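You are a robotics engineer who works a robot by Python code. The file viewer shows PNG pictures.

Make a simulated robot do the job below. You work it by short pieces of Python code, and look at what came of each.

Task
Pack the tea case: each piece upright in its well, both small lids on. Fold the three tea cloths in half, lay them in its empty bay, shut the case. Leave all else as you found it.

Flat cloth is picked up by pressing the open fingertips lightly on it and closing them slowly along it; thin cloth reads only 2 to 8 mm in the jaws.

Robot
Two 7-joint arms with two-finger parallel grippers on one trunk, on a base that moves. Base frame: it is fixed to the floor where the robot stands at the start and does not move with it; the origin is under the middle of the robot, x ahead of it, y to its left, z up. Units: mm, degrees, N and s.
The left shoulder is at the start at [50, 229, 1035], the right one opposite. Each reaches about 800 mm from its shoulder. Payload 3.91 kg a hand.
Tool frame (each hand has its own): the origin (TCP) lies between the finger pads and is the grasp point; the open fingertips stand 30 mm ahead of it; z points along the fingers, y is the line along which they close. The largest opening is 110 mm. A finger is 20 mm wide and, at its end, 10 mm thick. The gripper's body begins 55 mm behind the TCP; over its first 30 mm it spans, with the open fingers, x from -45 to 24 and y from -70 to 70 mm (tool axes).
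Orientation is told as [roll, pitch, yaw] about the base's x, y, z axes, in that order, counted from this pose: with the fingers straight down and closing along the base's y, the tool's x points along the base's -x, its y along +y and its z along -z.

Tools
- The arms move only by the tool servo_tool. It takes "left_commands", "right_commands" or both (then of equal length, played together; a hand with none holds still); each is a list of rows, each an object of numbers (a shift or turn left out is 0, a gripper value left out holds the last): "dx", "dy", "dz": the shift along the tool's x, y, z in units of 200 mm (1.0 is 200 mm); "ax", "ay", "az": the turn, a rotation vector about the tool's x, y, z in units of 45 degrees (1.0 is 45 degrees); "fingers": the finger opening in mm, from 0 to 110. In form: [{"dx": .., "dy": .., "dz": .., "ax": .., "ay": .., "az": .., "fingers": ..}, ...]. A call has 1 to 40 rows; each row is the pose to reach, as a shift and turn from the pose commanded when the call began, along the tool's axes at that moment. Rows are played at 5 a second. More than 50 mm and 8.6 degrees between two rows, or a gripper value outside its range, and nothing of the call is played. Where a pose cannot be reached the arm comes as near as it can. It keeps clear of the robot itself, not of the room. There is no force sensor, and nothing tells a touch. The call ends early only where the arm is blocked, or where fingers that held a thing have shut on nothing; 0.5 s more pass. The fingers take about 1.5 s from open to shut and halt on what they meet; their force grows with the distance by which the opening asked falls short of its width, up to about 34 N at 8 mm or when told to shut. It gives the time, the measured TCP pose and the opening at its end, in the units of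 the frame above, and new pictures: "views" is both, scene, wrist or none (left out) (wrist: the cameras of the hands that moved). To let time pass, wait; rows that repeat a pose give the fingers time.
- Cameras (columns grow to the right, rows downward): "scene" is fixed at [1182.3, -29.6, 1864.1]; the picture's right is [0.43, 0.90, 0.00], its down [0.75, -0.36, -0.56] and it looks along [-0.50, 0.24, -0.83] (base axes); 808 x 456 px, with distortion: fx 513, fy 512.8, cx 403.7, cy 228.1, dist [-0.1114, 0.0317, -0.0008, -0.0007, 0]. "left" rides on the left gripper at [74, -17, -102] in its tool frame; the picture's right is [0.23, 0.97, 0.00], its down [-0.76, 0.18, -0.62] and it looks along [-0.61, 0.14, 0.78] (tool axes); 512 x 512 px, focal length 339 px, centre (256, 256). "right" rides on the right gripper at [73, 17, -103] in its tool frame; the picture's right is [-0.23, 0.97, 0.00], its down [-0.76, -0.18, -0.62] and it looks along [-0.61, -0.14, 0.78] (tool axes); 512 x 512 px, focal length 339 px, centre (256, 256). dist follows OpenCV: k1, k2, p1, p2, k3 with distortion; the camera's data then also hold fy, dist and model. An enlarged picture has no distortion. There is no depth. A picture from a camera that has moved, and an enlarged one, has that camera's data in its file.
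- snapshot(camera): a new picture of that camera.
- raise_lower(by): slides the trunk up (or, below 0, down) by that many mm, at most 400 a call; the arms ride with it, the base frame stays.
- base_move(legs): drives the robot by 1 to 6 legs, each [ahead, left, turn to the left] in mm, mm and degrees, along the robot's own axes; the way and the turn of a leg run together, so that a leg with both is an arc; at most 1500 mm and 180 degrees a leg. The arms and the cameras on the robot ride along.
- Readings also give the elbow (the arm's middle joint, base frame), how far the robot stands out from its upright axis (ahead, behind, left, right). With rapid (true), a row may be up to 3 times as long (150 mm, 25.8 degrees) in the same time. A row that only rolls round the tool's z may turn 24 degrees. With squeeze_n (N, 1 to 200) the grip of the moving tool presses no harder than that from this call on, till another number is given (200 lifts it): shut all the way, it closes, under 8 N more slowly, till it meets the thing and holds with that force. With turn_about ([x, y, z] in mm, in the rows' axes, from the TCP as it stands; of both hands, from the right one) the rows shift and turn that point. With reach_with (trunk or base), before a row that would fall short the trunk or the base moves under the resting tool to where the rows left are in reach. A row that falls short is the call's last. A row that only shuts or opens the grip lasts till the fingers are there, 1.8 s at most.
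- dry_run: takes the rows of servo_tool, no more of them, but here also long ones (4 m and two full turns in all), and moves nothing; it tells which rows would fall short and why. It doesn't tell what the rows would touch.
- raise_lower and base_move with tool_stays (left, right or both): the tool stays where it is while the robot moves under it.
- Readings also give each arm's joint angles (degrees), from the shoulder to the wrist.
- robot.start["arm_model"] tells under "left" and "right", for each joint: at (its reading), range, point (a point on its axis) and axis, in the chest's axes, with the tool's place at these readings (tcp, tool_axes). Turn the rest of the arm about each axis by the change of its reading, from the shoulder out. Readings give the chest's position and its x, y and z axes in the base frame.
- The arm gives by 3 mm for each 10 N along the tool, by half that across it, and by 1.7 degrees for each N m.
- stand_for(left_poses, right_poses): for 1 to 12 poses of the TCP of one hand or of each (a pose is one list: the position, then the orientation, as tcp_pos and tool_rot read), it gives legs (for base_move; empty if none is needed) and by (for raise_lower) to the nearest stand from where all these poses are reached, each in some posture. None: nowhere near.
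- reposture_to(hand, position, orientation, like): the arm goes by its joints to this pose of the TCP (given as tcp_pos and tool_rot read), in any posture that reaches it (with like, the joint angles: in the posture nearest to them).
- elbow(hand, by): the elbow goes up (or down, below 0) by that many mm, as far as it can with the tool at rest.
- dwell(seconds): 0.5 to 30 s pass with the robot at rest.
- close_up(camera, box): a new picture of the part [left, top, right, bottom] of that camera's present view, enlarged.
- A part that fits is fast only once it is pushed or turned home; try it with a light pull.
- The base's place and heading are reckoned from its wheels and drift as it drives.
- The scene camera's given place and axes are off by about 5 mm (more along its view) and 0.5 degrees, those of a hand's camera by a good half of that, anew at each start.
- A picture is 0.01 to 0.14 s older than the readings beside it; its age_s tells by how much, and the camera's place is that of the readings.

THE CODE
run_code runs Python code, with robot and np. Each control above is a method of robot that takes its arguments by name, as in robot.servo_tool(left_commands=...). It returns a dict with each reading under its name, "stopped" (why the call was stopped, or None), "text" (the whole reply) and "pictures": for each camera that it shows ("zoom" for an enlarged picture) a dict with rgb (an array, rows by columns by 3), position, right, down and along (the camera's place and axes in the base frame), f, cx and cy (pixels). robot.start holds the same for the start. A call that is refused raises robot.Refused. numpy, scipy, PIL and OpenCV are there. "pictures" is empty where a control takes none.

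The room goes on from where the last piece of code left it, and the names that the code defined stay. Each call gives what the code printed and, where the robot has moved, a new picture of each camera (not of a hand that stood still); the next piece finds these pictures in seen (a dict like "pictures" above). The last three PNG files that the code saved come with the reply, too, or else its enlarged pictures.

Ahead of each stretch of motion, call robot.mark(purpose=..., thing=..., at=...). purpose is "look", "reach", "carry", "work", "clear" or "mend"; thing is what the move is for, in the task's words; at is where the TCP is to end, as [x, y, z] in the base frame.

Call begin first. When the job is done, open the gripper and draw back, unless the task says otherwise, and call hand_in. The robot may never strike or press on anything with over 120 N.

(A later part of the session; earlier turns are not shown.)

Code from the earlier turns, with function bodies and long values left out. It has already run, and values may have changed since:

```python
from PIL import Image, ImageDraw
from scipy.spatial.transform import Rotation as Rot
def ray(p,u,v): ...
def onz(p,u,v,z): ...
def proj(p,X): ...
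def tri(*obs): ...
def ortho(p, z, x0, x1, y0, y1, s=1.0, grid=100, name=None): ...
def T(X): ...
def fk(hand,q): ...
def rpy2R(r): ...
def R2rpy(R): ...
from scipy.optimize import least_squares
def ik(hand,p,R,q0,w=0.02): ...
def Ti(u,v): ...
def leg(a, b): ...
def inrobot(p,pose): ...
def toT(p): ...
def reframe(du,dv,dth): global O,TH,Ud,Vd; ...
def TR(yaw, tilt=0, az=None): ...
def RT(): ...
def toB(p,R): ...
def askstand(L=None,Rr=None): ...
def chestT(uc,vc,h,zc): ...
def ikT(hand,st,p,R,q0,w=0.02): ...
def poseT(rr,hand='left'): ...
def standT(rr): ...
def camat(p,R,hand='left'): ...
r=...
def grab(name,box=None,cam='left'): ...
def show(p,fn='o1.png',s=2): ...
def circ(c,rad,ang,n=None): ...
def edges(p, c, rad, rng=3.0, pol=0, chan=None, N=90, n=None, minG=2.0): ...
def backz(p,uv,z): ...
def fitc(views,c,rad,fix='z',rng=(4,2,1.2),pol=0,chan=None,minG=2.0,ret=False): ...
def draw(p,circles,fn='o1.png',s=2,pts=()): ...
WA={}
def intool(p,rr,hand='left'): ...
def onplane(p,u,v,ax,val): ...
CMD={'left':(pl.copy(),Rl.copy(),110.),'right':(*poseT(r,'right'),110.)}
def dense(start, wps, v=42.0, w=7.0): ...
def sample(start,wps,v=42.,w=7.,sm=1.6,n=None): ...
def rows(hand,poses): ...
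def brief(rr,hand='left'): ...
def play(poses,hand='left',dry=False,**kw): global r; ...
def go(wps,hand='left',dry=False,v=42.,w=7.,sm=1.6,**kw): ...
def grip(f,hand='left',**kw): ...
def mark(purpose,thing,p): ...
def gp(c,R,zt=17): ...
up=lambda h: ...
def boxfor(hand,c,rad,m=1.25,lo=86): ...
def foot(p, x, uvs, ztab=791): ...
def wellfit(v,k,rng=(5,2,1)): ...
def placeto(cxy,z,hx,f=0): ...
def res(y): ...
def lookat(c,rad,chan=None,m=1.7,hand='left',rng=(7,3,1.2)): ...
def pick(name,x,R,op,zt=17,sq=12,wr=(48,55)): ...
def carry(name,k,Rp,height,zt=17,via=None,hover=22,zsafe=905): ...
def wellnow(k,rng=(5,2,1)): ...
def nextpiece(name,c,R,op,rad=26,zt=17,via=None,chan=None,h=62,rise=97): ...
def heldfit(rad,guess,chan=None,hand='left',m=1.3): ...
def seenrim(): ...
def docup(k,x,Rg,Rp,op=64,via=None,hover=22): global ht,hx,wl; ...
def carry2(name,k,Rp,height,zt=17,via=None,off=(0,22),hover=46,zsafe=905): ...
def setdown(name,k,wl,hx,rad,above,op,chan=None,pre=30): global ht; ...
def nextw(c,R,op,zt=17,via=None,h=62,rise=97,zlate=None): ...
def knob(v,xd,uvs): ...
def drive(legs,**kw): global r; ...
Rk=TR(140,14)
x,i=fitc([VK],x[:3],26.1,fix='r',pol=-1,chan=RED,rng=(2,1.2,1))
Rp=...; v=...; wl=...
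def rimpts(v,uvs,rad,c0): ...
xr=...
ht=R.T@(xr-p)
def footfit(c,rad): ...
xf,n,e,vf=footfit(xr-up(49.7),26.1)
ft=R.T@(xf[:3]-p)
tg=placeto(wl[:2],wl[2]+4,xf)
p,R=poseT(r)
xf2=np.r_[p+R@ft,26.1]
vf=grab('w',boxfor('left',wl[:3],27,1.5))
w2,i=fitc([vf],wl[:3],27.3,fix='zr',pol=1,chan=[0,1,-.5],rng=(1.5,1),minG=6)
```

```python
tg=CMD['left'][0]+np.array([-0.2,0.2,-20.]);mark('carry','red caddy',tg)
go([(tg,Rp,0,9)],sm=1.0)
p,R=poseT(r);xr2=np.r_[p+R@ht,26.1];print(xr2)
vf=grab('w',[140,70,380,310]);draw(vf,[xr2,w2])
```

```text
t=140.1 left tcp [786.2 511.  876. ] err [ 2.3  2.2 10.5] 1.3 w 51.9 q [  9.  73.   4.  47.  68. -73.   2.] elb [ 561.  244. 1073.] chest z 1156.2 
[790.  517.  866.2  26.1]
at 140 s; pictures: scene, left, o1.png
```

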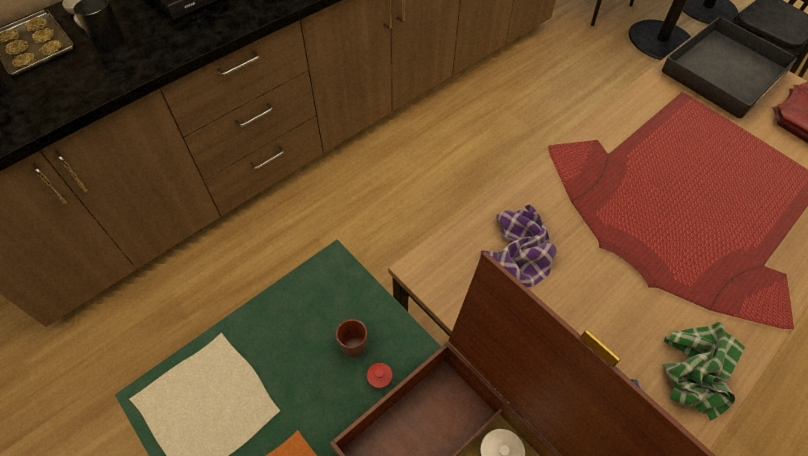

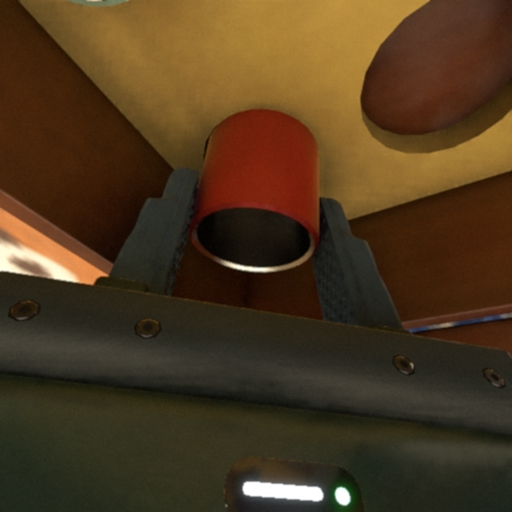

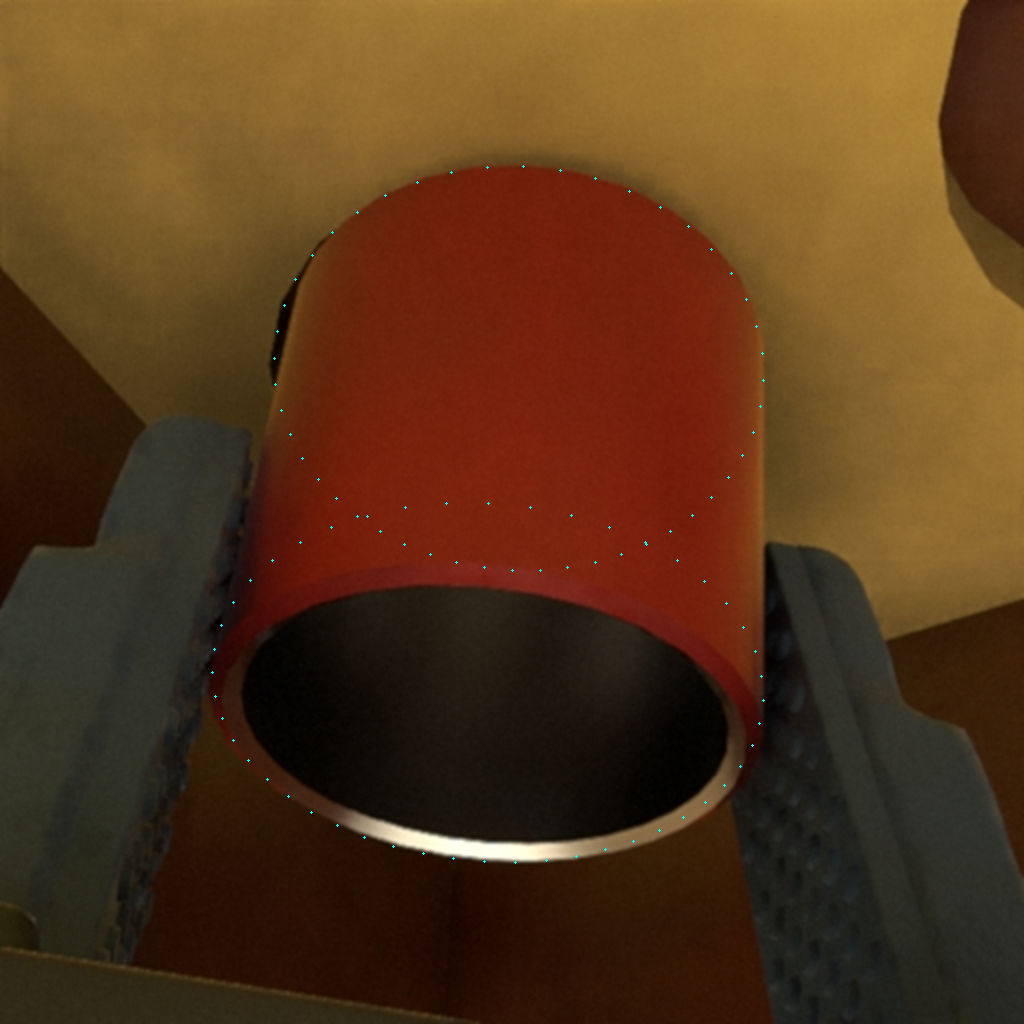

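```python
def backpl(v,uv,c,n):
    d=((uv[:,0]-v['cx'])/v['f'])[:,None]*v['right']+((uv[:,1]-v['cy'])/v['f'])[:,None]*v['down']+v['along']
    return v['position']+d*(((c-v['position'])@n)/(d@n))[:,None]
def tinfit(v,y0,H=49.7,rad=26.1,rngs=(3,1.5,1),fn='o1.png',extra=()):
    y=np.array(y0,float)
    for g in rngs:
        n=Rot.from_rotvec([y[3],y[4],0]).as_matrix()[:,2];f=y[:3]-H*n
        dirn=v['position']-y[:3];dirn-=n*(dirn@n);dirn/=np.linalg.norm(dirn)
        def sel(E,c,lo,hi):
            if not len(E):return E
            a=(backpl(v,E,c,n)-c)@dirn/rad;return E[(a>lo)&(a<hi)]
        E1=np.r_[sel(edges(v,y[:3],rad,g,-1,[0,0,1],N=180,n=y[3:],minG=5),y[:3],.6,2),sel(edges(v,y[:3],rad,g,-1,[1,0,0],N=180,n=y[3:],minG=15),y[:3],-2,-.85),sel(edges(v,y[:3],rad,g,-1,[1,-1,0],N=180,n=y[3:],minG=8),y[:3],-.4,.15)]
        E2=sel(edges(v,f,rad,g,-1,[1,-1.2,0],N=180,n=y[3:],minG=6),f,.4,2)
        def res(y):
            n=Rot.from_rotvec([y[3],y[4],0]).as_matrix()[:,2];f=y[:3]-H*n
            return np.r_[np.linalg.norm(backpl(v,E1,y[:3],n)-y[:3],axis=1)-rad,np.linalg.norm(backpl(v,E2,f,n)-f,axis=1)-rad]
        s=least_squares(res,y,loss='cauchy',f_scale=.2);y=s.x
    n=Rot.from_rotvec([y[3],y[4],0]).as_matrix()[:,2];f=y[:3]-H*n
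    print('rim',y[:3],'tilt',np.degrees(y[3:]),'foot',f,len(E1),len(E2),np.median(np.abs(s.fun)).round(2))
    I=Image.fromarray(v['rgb']).resize((1024,1024),Image.BICUBIC);D=ImageDraw.Draw(I);A=np.linspace(0,2*np.pi,48,endpoint=False)
    for P,col in [(circ(y[:3],rad,A,y[3:]),'cyan'),(circ(f,rad,A,y[3:]),'cyan')]+[(circ(e[:3],e[3],A),'yellow') for e in extra]:
        for u,w_ in proj(v,P)*2:D.ellipse([u-1,w_-1,u+1,w_+1],fill=col)
    I.save(fn);return y,f,n
uv=np.array([(470,564),(370,571),(580,578),(280,597),(680,622),(222,645),(745,682),(209,690),(761,730),(240,765),(725,800),(380,843),(620,850),(510,862)])/2
uf=np.array([(520,166),(450,171),(600,179),(380,196),(670,212),(330,235),(730,270)])/2
def res(y):
    n=Rot.from_rotvec([y[3],y[4],0]).as_matrix()[:,2];f=y[:3]-49.7*n
    return np.r_[np.linalg.norm(backpl(vf,uv,y[:3],n)-y[:3],axis=1)-26.1,np.linalg.norm(backpl(vf,uf,f,n)-f,axis=1)-26.1]
s=least_squares(res,[*xr2[:3],0,0]);print(s.x[:3],np.degrees(s.x[3:]),np.abs(s.fun).max())
y,f,n=tinfit(vf,s.x,rngs=(1.5,1),extra=[w2])
P=circ(f,26.1,np.linspace(0,2*np.pi,24,endpoint=False),y[3:]);print(np.c_[P,np.linalg.norm(P[:,:2]-w2[:2],axis=1)])
vP=grab('w',[340,0,512,172]);print(fitc([vP],(707.5,515.8,822),31.3,fix='r',pol=1,chan=[.5,1,-1.5],rng=(3,1.5,1)))
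```

```text
[791.3 518.7 867.9] [-5.   4.4] 0.2761559326029577
rim [791.3 519.1 867.5] tilt [-4.9  5. ] foot [787.  514.8 818.2] 109 67 0.14
[[813.  514.7 815.9  24.8]
 [812.  521.4 815.4  24.7]
 [809.4 527.7 815.1  24.6]
 [805.3 533.1 815.   24.7]
 [799.9 537.3 815.1  24.9]
 [793.6 539.9 815.5  25.1]
 [786.9 540.8 816.   25.5]
 [780.1 539.9 816.6  25.8]
 [773.9 537.4 817.4  26.2]
 [768.5 533.3 818.2  26.6]
 [764.4 527.9 819.1  26.8]
 [761.8 521.6 819.8  27. ]
 [760.9 514.9 820.5  27.2]
 [761.9 508.2 821.   27.2]
 [764.5 501.9 821.3  27.2]
 [768.6 496.5 821.4  27.1]
 [774.  492.3 821.3  27. ]
 [780.3 489.7 821.   26.8]
 [787.  488.8 820.5  26.6]
 [793.8 489.7 819.8  26.3]
 [800.  492.2 819.   26. ]
 [805.4 496.3 818.2  25.7]
 [809.5 501.7 817.4  25.4]
 [812.1 508.  816.6  25.1]]
(array([708.1, 515.8, 821.4,  31.3]), (55, 0.09))
at 140 s; pictures: o1.png
```

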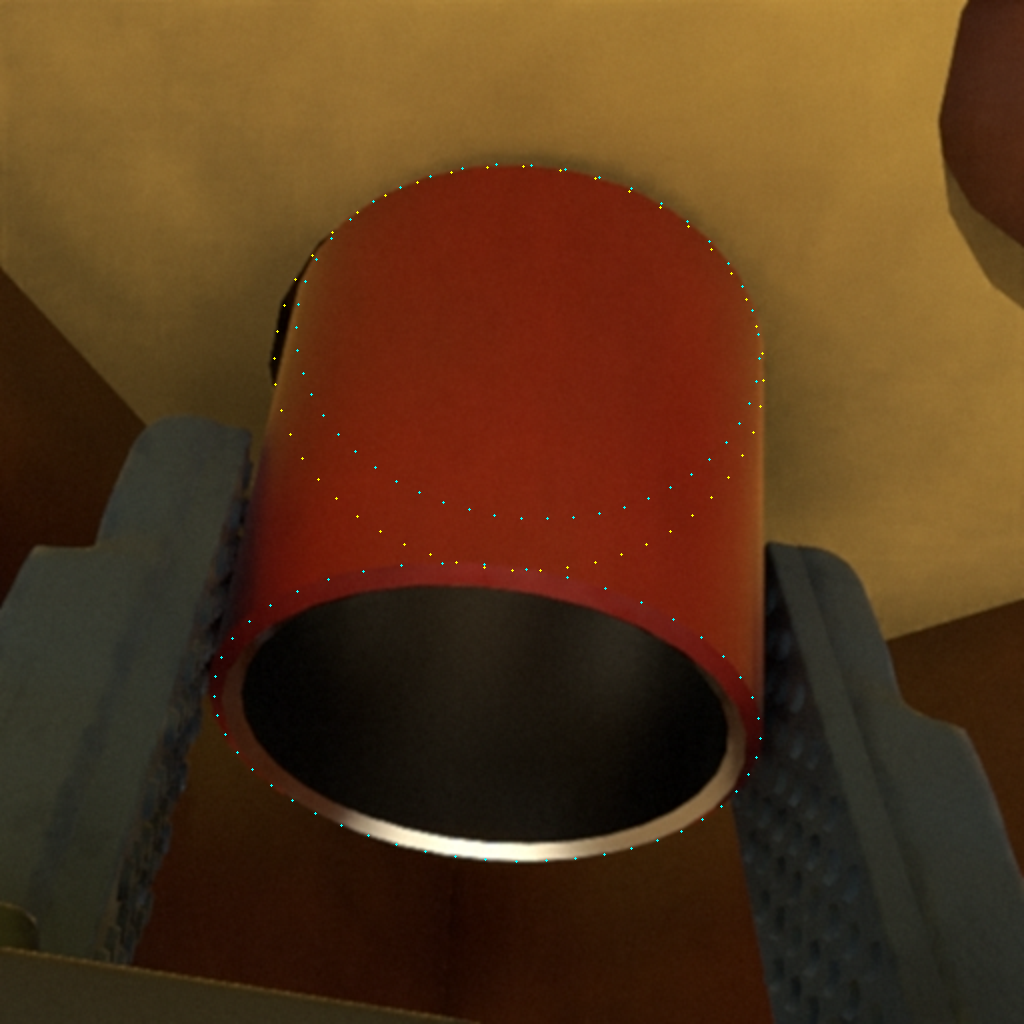

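```python
p,R=poseT(r);tin_t=(R.T@(y[:3]-p),R.T@n)
tg=p+np.array([0.6,0.5,2.0]);mark('mend','red caddy',tg)
go([(tg,R,0,8)],sm=1.0)
p,R=poseT(r);vf=grab('w',[140,70,380,310])
y,f,n=tinfit(vf,np.r_[p+R@tin_t[0],y[3:]],rngs=(2,1.5,1),extra=[w2])
vP=grab('w',[340,0,512,172]);print(fitc([vP],(707.5,515.8,822),31.3,fix='r',pol=1,chan=[.5,1,-1.5],rng=(3,1.5,1)))
```

```text
t=141.1 left tcp [787.5 512.1 878.6] err [0.7 0.7 0.6] 0.4 w 51.9 q [  8.  74.   5.  48.  68. -73.   2.] elb [ 559.  245. 1075.] chest z 1155.8 
rim [792.7 519.8 870.5] tilt [-4.9  5.6] foot [787.9 515.5 821.2] 107 67 0.14
(array([708. , 515.8, 821.4,  31.3]), (52, 0.09))
at 141 s; pictures: scene, o1.png
```

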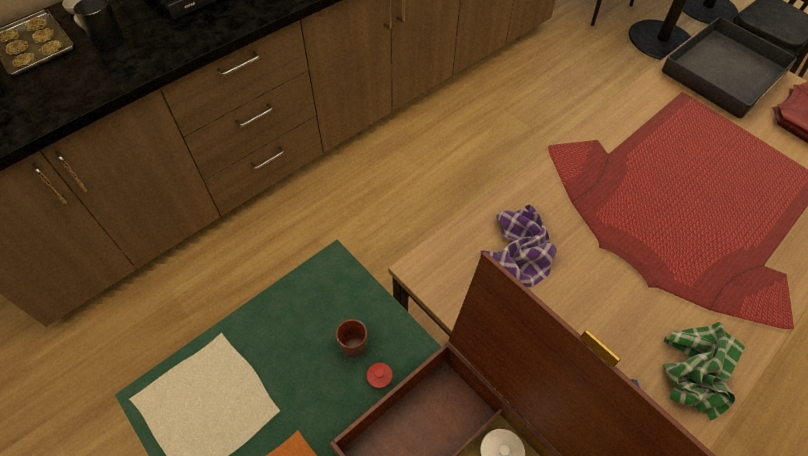

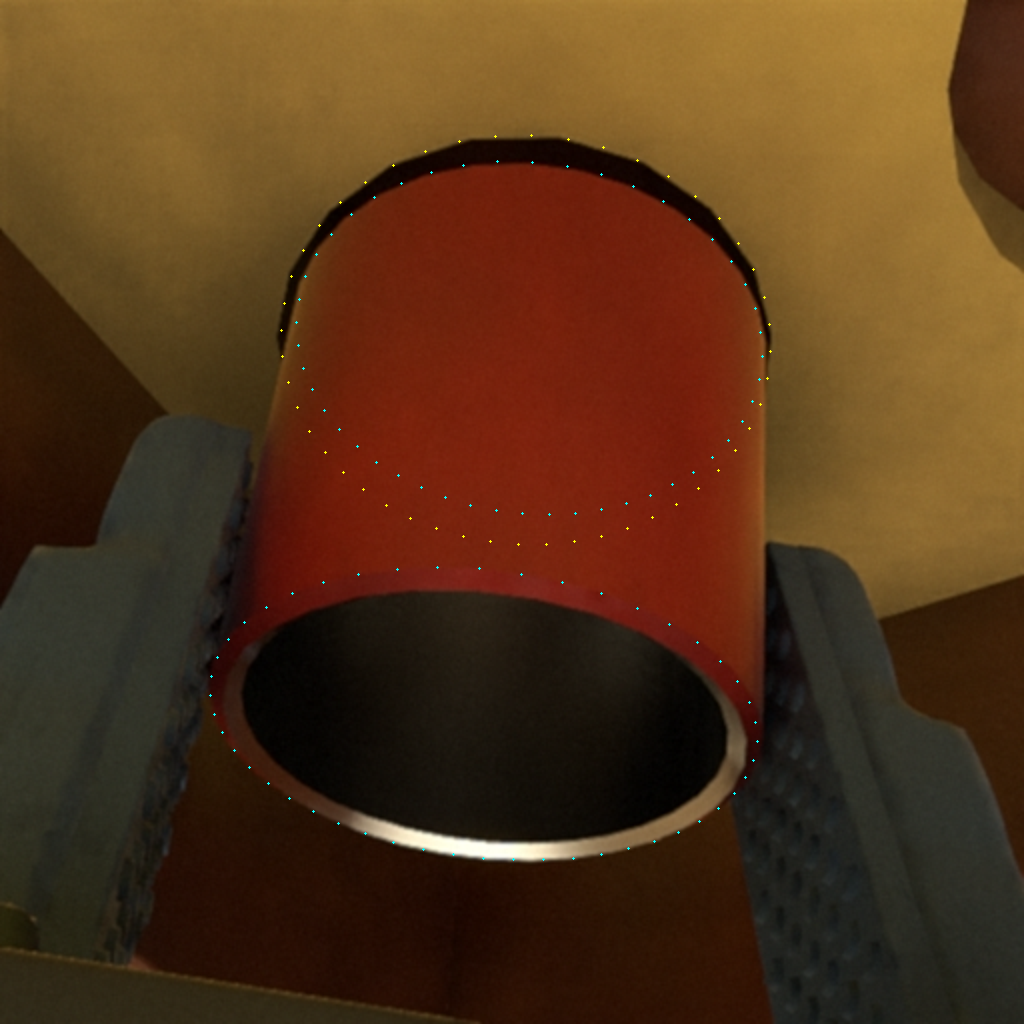

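```python
p,R=poseT(r);dR=Rot.from_rotvec([y[3],y[4],0]).inv()
def piv(s,shift):
    Q=Rot.from_rotvec(dR.as_rotvec()*s).as_matrix();c0,Rc_,_=CMD['left']
    return (f+Q@(c0-f)+np.array(shift),Q@Rc_,0)
ps=[piv(0,(.8,.6,-1)),piv(.25,(.8,.6,-2.5)),piv(.6,(.8,.6,-4)),piv(.9,(.7,.5,-5)),piv(1,(.6,.4,-5.5))]
tin_t=(R.T@(y[:3]-p),R.T@n)
mark('mend','red caddy',ps[-1][0]);play(ps)
p,R=poseT(r);vf=grab('w',[140,70,380,310])
q_=np.r_[p+R@tin_t[0],26.1];print(q_,np.degrees(np.arccos((R@tin_t[1])[2])))
draw(vf,[q_,w2])
```

```text
t=142.4 left tcp [782.9 508.2 875.5] err [1.  1.2 3.9] 0.5 w 51.9 q [-17.  73.  25.  59.  70. -64.   7.] elb [ 521.  242. 1070.] chest z 1155.3 
[788.9 516.5 868.6  26.1] 0.01975678590194943
at 142 s; pictures: scene, left, o1.png
```

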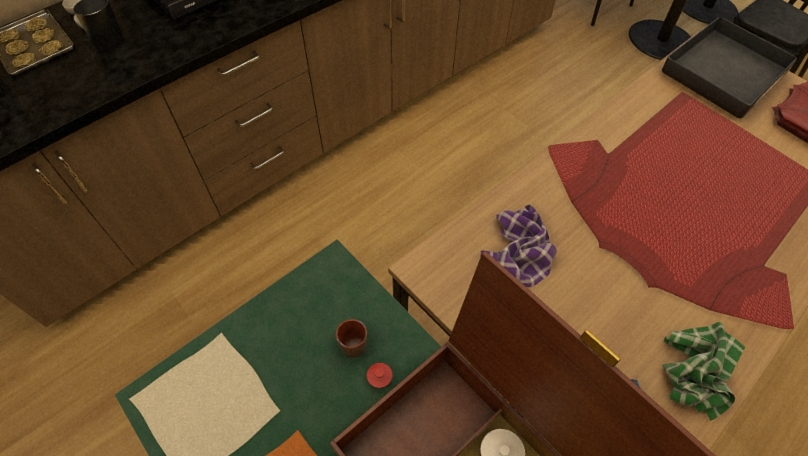

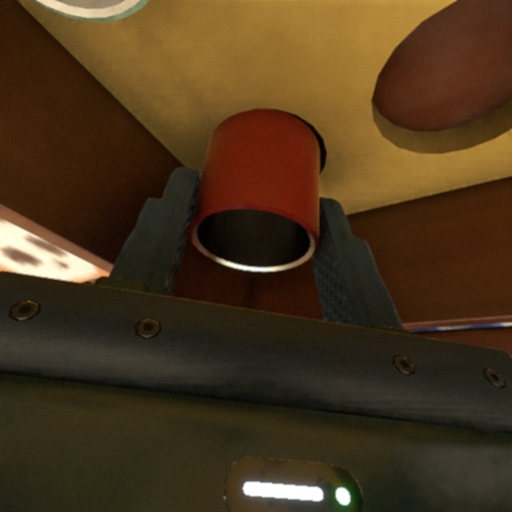

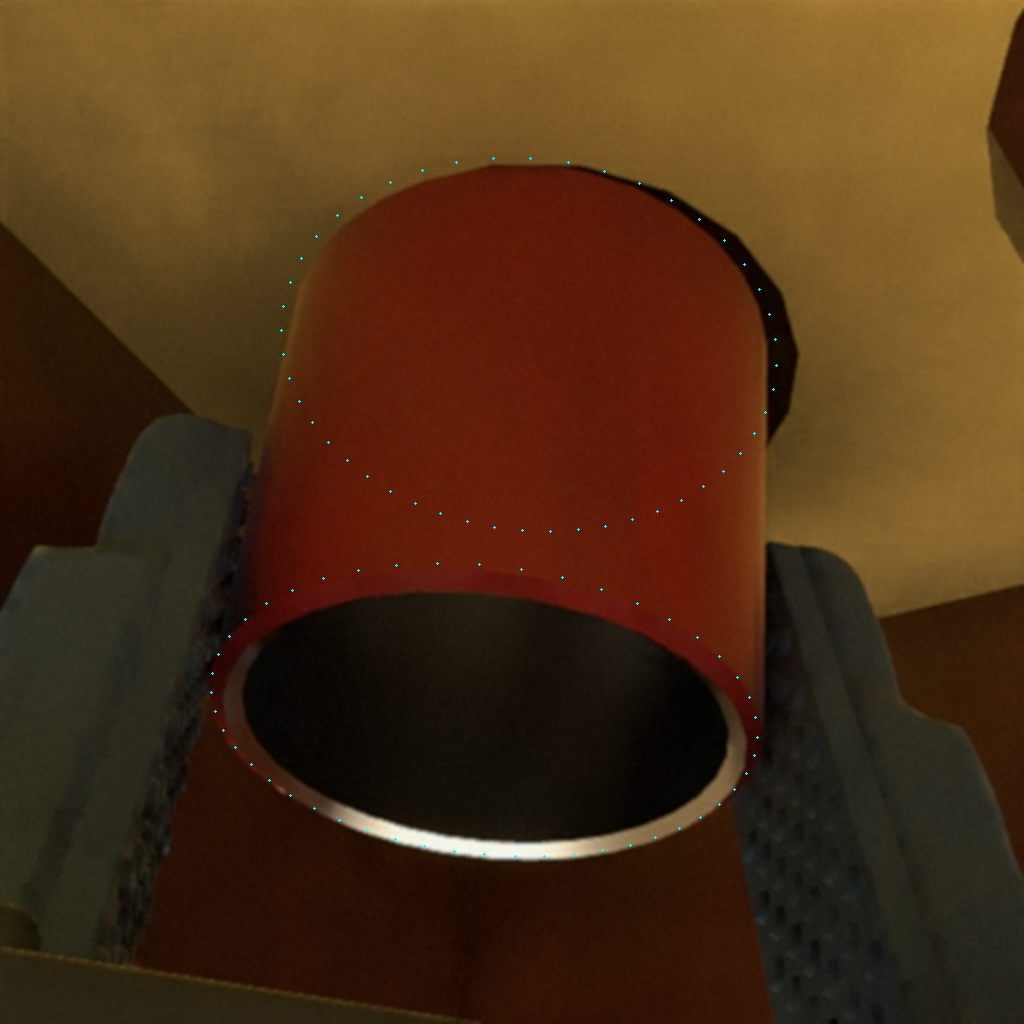

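```python
y,f,n=tinfit(vf,np.r_[q_[:3],0,0],rngs=(2,1.5,1),extra=[])
vP=grab('w',[340,0,512,172]);xP,i=fitc([vP],(706,517,820),31.3,fix='r',pol=1,chan=[.5,1,-1.5],rng=(3,1.5,1));print(xP,i)
uw=np.array([(585,167),(672,190),(738,236),(782,295),(798,355),(788,412)])/2
for zz in(xP[2],819,821):
    s=least_squares(lambda c:np.linalg.norm(backz(vf,uw,zz)[:,:2]-c,axis=1)-27.55,[787,517]);print(zz,s.x,s.fun)
```

```text
rim [788.9 516.9 868.8] tilt [0.1 0.2] foot [788.7 517.  819.1] 102 67 0.16
[706.1 516.9 821.7  31.3] (51, 0.08)
821.668567061746 [786.7 517.2] [-0.2  0.2 -0.  -0.1  0.  -0. ]
819 [787.4 519.4] [-0.   0.2 -0.1 -0.1 -0.   0.1]
821 [786.9 517.8] [-0.1  0.2 -0.  -0.1  0.   0. ]
at 142 s; pictures: o1.png
```

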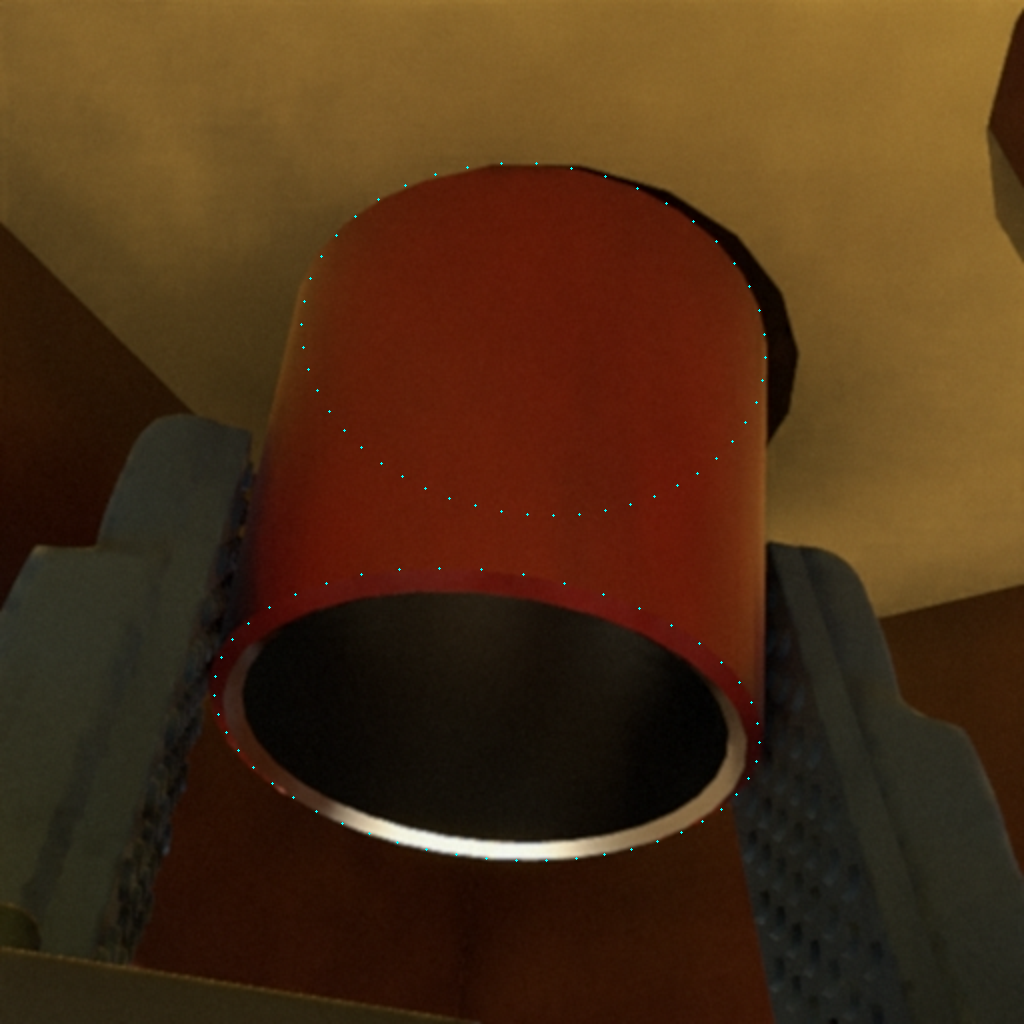

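```python
p,R=poseT(r);Rc_=CMD['left'][1];a=p+np.array([-1.3-.4,2.4-.2,0])
ps=[(p+np.array([-.5,-.2,1.0]),Rc_,0),(a+up(1.0),Rc_,0),(a+up(0.3),Rc_,0),(a-up(2),Rc_,0),(a-up(6),Rc_,0)]
mark('mend','red caddy',ps[-1][0]);play(ps)
vf=grab('w',[140,70,380,310]);show(vf)
```

```text
t=143.9 left tcp [781.7 511.  869.5] err [0.5 0.6 0. ] 0.3 w 51.9 q [-15.  73.  23.  57.  70. -64.   6.] elb [ 524.  242. 1068.] chest z 1155.3
at 144 s; pictures: scene, left, o1.png
```

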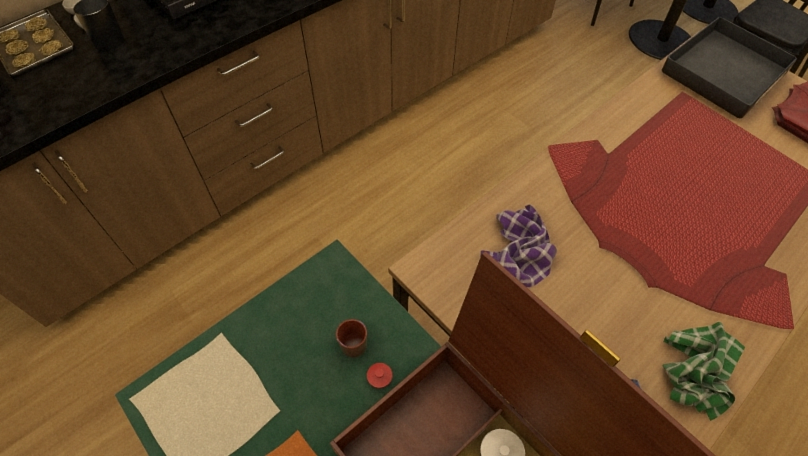

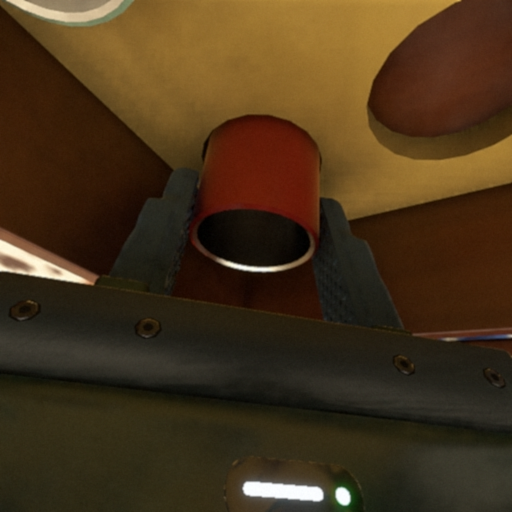

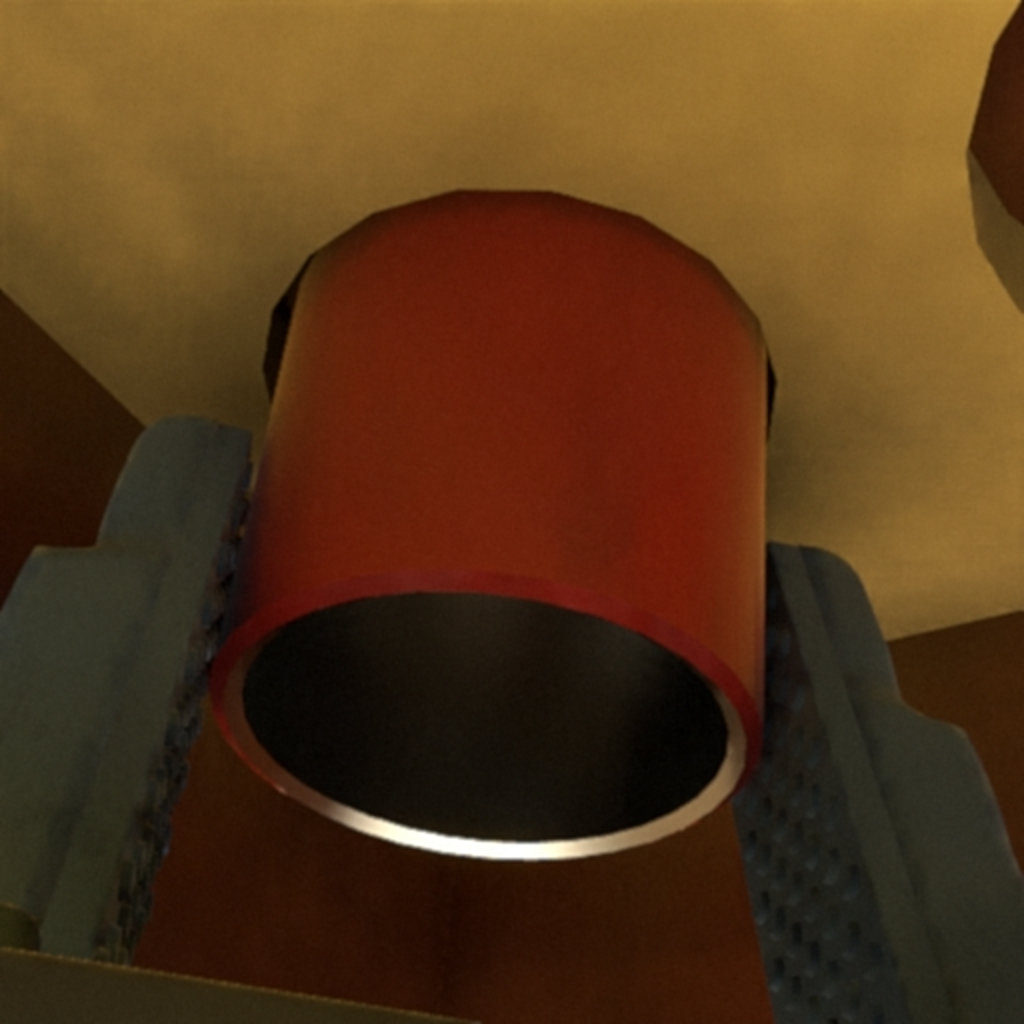

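```python
tg=CMD['left'][0]+np.array([0.2,-0.1,-10.5]);mark('carry','red caddy',tg)
go([(tg,Rc_,0,8)],sm=1.0)
p,R=poseT(r)
if p[2]-tg[2]<2.5:
    mark('clear','red caddy',tg+up(90));grip(58)
    vf=grab('w',[140,70,380,310]);show(vf,'o2.png')
    Rq=TR(118,9);c=np.array([247,457,857.]);w=nextw(c,Rq,80,via=(520,440),rise=105,h=58)
    if 'every row' in go(w,dry=True):
        mark('reach','brown pot',w[-1][0]);go(w,sm=1.4);x,v=lookat(c,32.1,chan=[1,-.5,0],m=1.9)
```

```text
t=144.9 left tcp [783.  511.2 864. ] err [1.6 0.9 5. ] 0.6 w 51.9 q [-13.  72.  21.  56.  70. -63.   6.] elb [ 526.  240. 1065.] chest z 1155.4
at 145 s; pictures: scene, left
```

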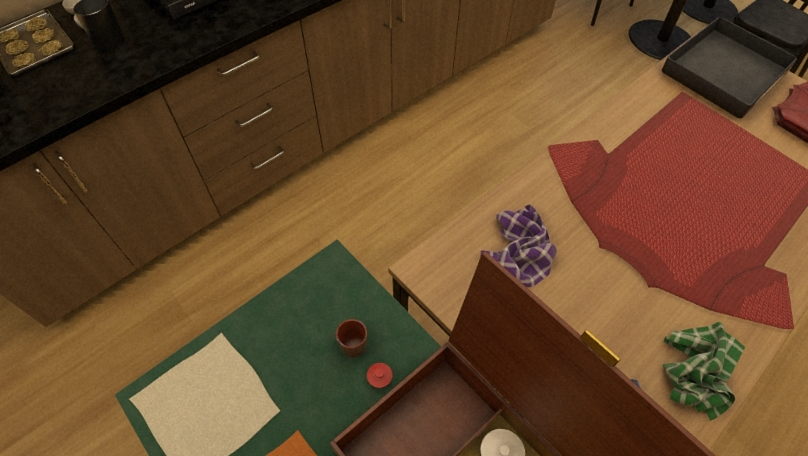

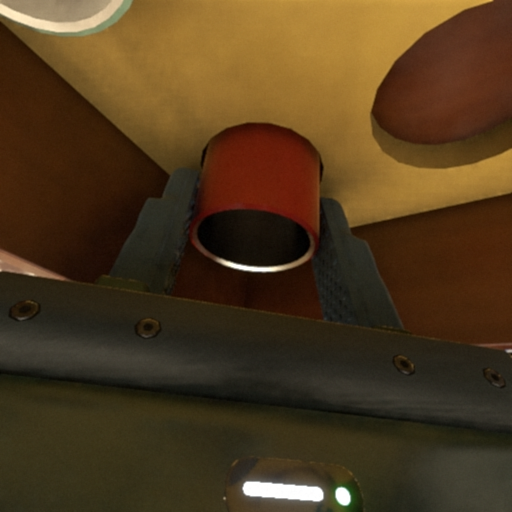

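```python
vf0=grab('w',[140,70,380,310]);y,f,n=tinfit(vf0,np.r_[p+R@tin_t[0],0,0],rngs=(1,1),fn='o3.png')
mark('clear','red caddy',tg+up(90))
play([(p-[.5,.4,0],Rc_,0),(p-[.5,.4,0],Rc_,58)])
vf=grab('w',[140,70,380,310]);p,R=poseT(r);draw(vf,[np.r_[y[:3],26.1]],'o2.png')
```

```text
rim [788.3 518.8 858. ] tilt [-0.5 -0. ] foot [788.3 518.4 808.3] 101 0 0.09
t=145.6 left tcp [783.1 511.3 863.9] err [ 0.6  0.5 -0.1] 0.6 w 58.0 q [-14.  72.  22.  57.  70. -63.   6.] elb [ 524.  241. 1065.] chest z 1155.2
at 146 s; pictures: scene, left, o3.png, o2.png
```

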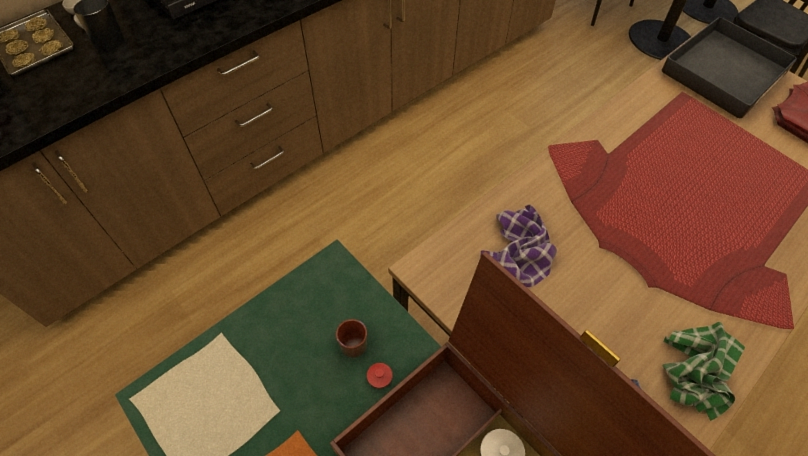

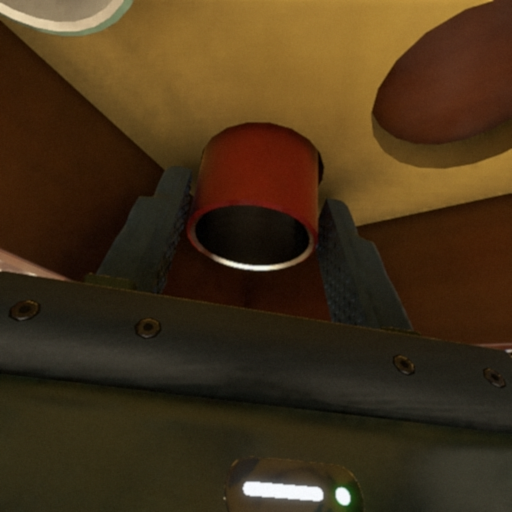

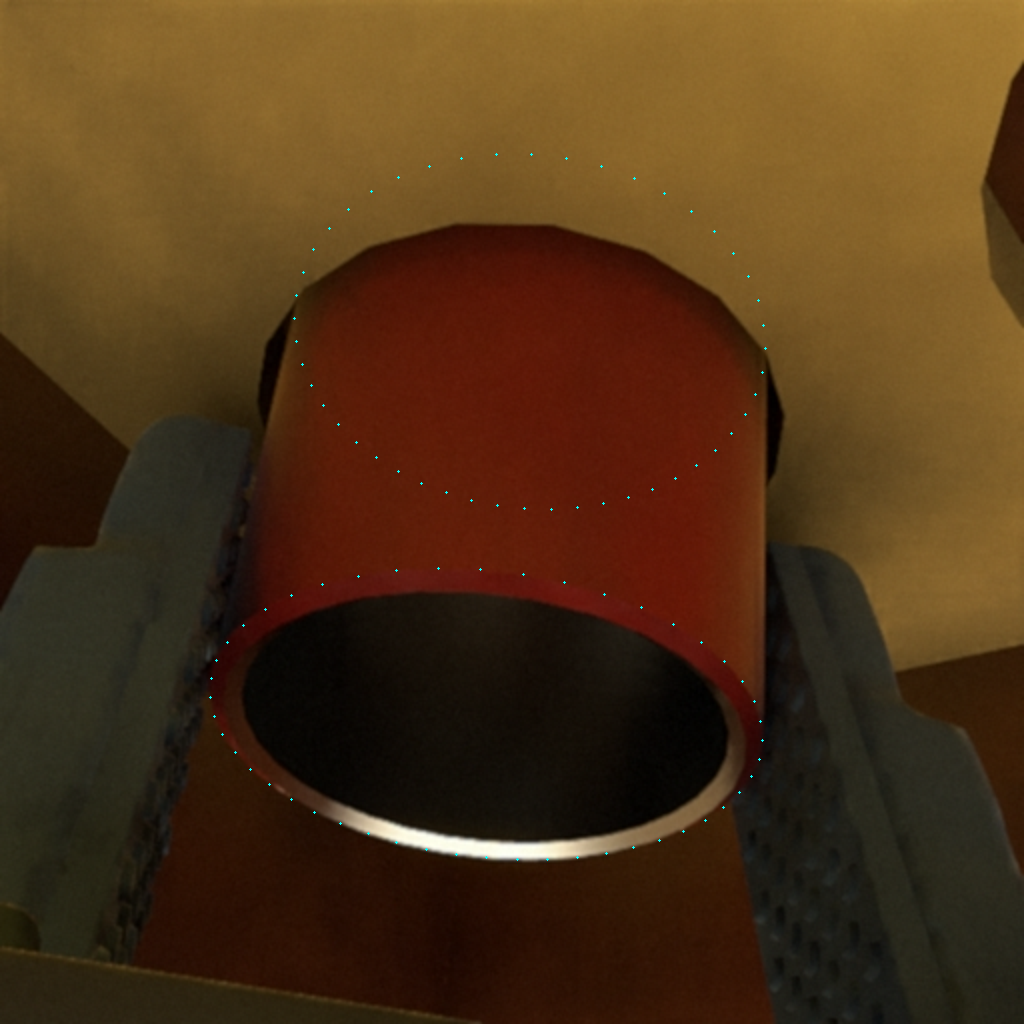

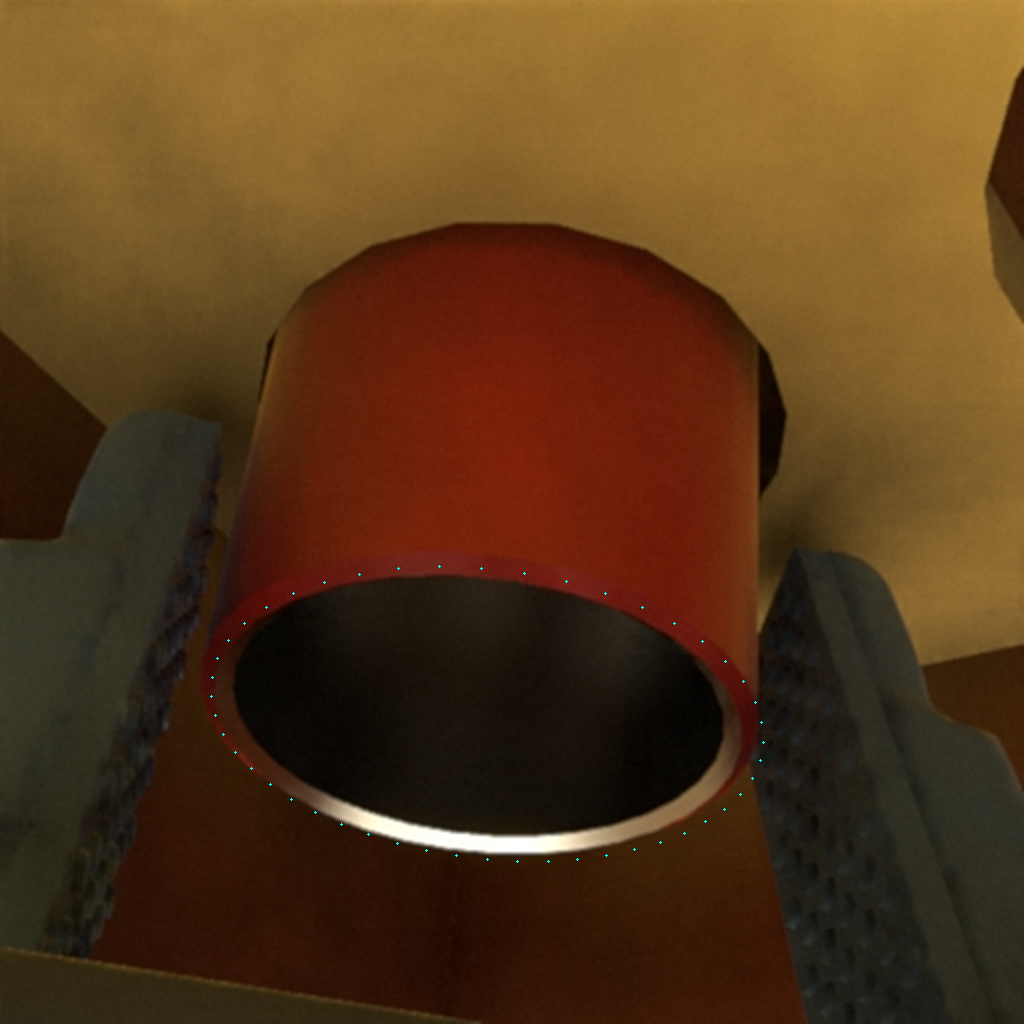

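```python
Rq=TR(118,9);c=np.array([247,457,857.]);w=nextw(c,Rq,80,via=(520,440),rise=100,h=58)
if 'every row' in go(w,dry=True):
    mark('reach','brown pot',w[-1][0]);go(w,sm=1.4);x,v=lookat(c,32.1,chan=[1,-.5,0],m=1.9,rng=(9,3,1.2))
```

```text
18 every row is in reach
t=149.5 left tcp [253.8 443.3 930.7] err [-0.  -0.7 -1.1] 0.6 w 78.4 q [ -56.   38.  114.   59.   39. -100.   16.] elb [ 338.  136. 1032.] chest z 1155.7 
seen [238.2 453.  858.8  32.1] (90, 0.07)
at 150 s; pictures: scene, left, o1.png
```

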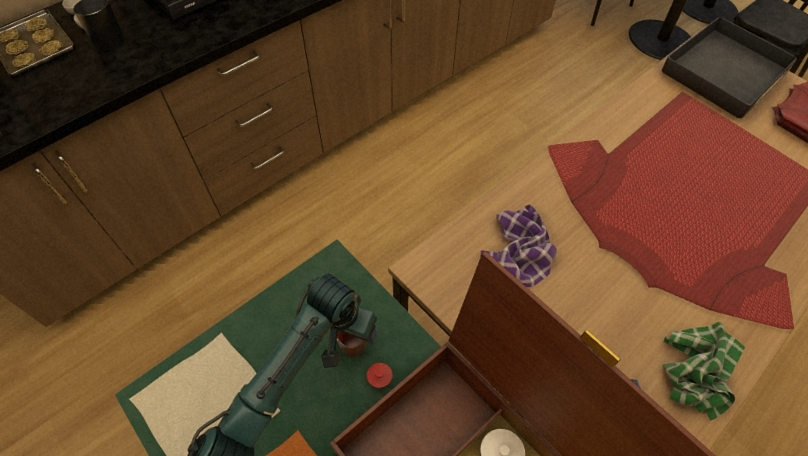

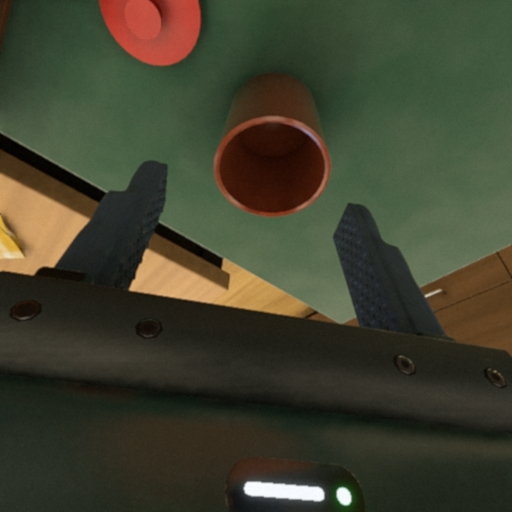

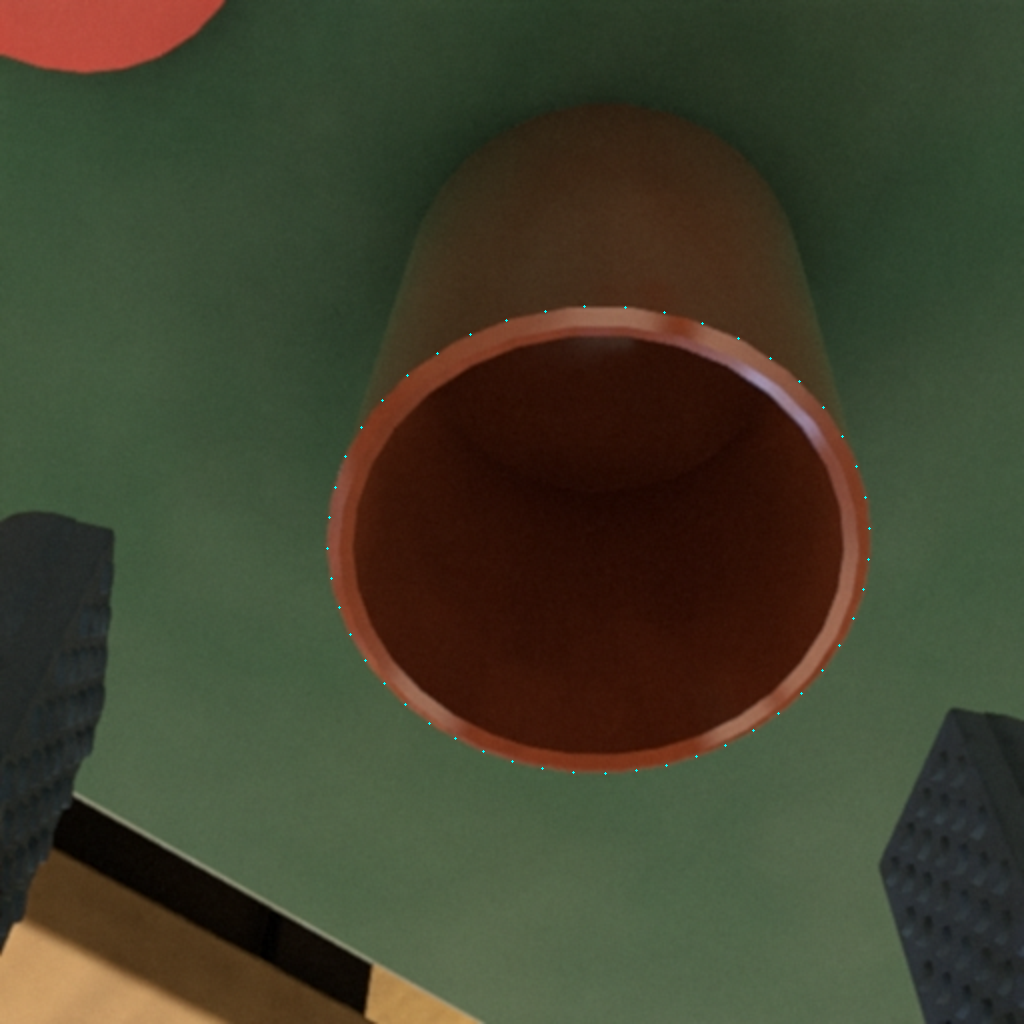

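```python
uvs=np.array([(605,102),(545,112),(665,112),(490,138),(720,140),(445,180),(765,183),(418,232),(792,230)])/2
s=least_squares(lambda y:np.linalg.norm(backz(v,uvs,y[0])[:,:2]-x[:2],axis=1)-y[1],[790,28]);print('foot',s.x,s.fun);Hp=x[2]-s.x[0];Rfoot=s.x[1]
if pick('brown pot',x,Rq,78,zt=17.5,sq=15,wr=(60,67)):
    h0,v,ht=heldfit(32.1,np.array([-1,1,17.]),chan=[1,-.5,0])
    g=CMD['left'][0];Rp=TR(62,9);top=gp((*WA['P'][:2],820+38+Hp),Rp,17.5)
    w=[(g+np.array([2,0,80]),Rq,0),(np.array([315,450,990.]),TR(110,9),0),(np.array([520,455,994.]),TR(88,9),0),(np.array([*top[:2],988.])-[12,14,0],Rp,0),(top,Rp,0,28)]
    if 'every row' in go(w,dry=True):
        mark('carry','brown pot',top);go(w,sm=1.4)
        hx,v,ht=heldfit(32.1,ht,chan=[.3,-.3,1]);wl=wellnow('P',rng=(8,3,1))
        vf=grab('w',[110,20,410,320]);draw(vf,[np.r_[hx[:3],32.1],np.r_[hx[:2],hx[2]-Hp,Rfoot],wl])
```

```text
foot [793.4  29.2] [ 0.1  0.  -0.1  0.1 -0.2  0.2 -0.1 -0.1  0.1]
t=150.8 left tcp [240.6 450.9 874.9] err [ 0.4 -0.  -1.2] 0.6 w 78.4 q [-53.  39. 110.  50.  37. -91.  12.] elb [ 348.  140. 1023.] chest z 1155.7 
t=151.9 left tcp [240.5 451.  874.7] err [ 0.3  0.1 -1.4] 0.6 w 63.6 q [-53.  39. 110.  50.  37. -91.  12.] elb [ 348.  140. 1023.] chest z 1155.7 
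held rim [238.6 453.9 858.   32.1] (81, 0.11) tilt deg [ 0.1 -0.4] in tool [-0.7  0.5 17. ]
17 every row is in reach
t=155.7 left tcp [707.7 513.5 941.1] err [0.3 0.1 0.4] 0.4 w 62.6 q [-36.  78.  50.  54.  73. -86.  13.] elb [ 509.  249. 1109.] chest z 1155.2 
held rim [708.3 516.7 923.8  32.1] (65, 0.24) tilt deg [-0.3  0.3] in tool [-0.3  1.  17.6]
P A: [708.7 515.8 821.   31.3] zfix [703.6 517.6 821.   31.3] (48, 0.11) rfix [703.6 517.1 822.9  31.3] (54, 0.12)
at 156 s; pictures: scene, left, o2.png, o1.png
```

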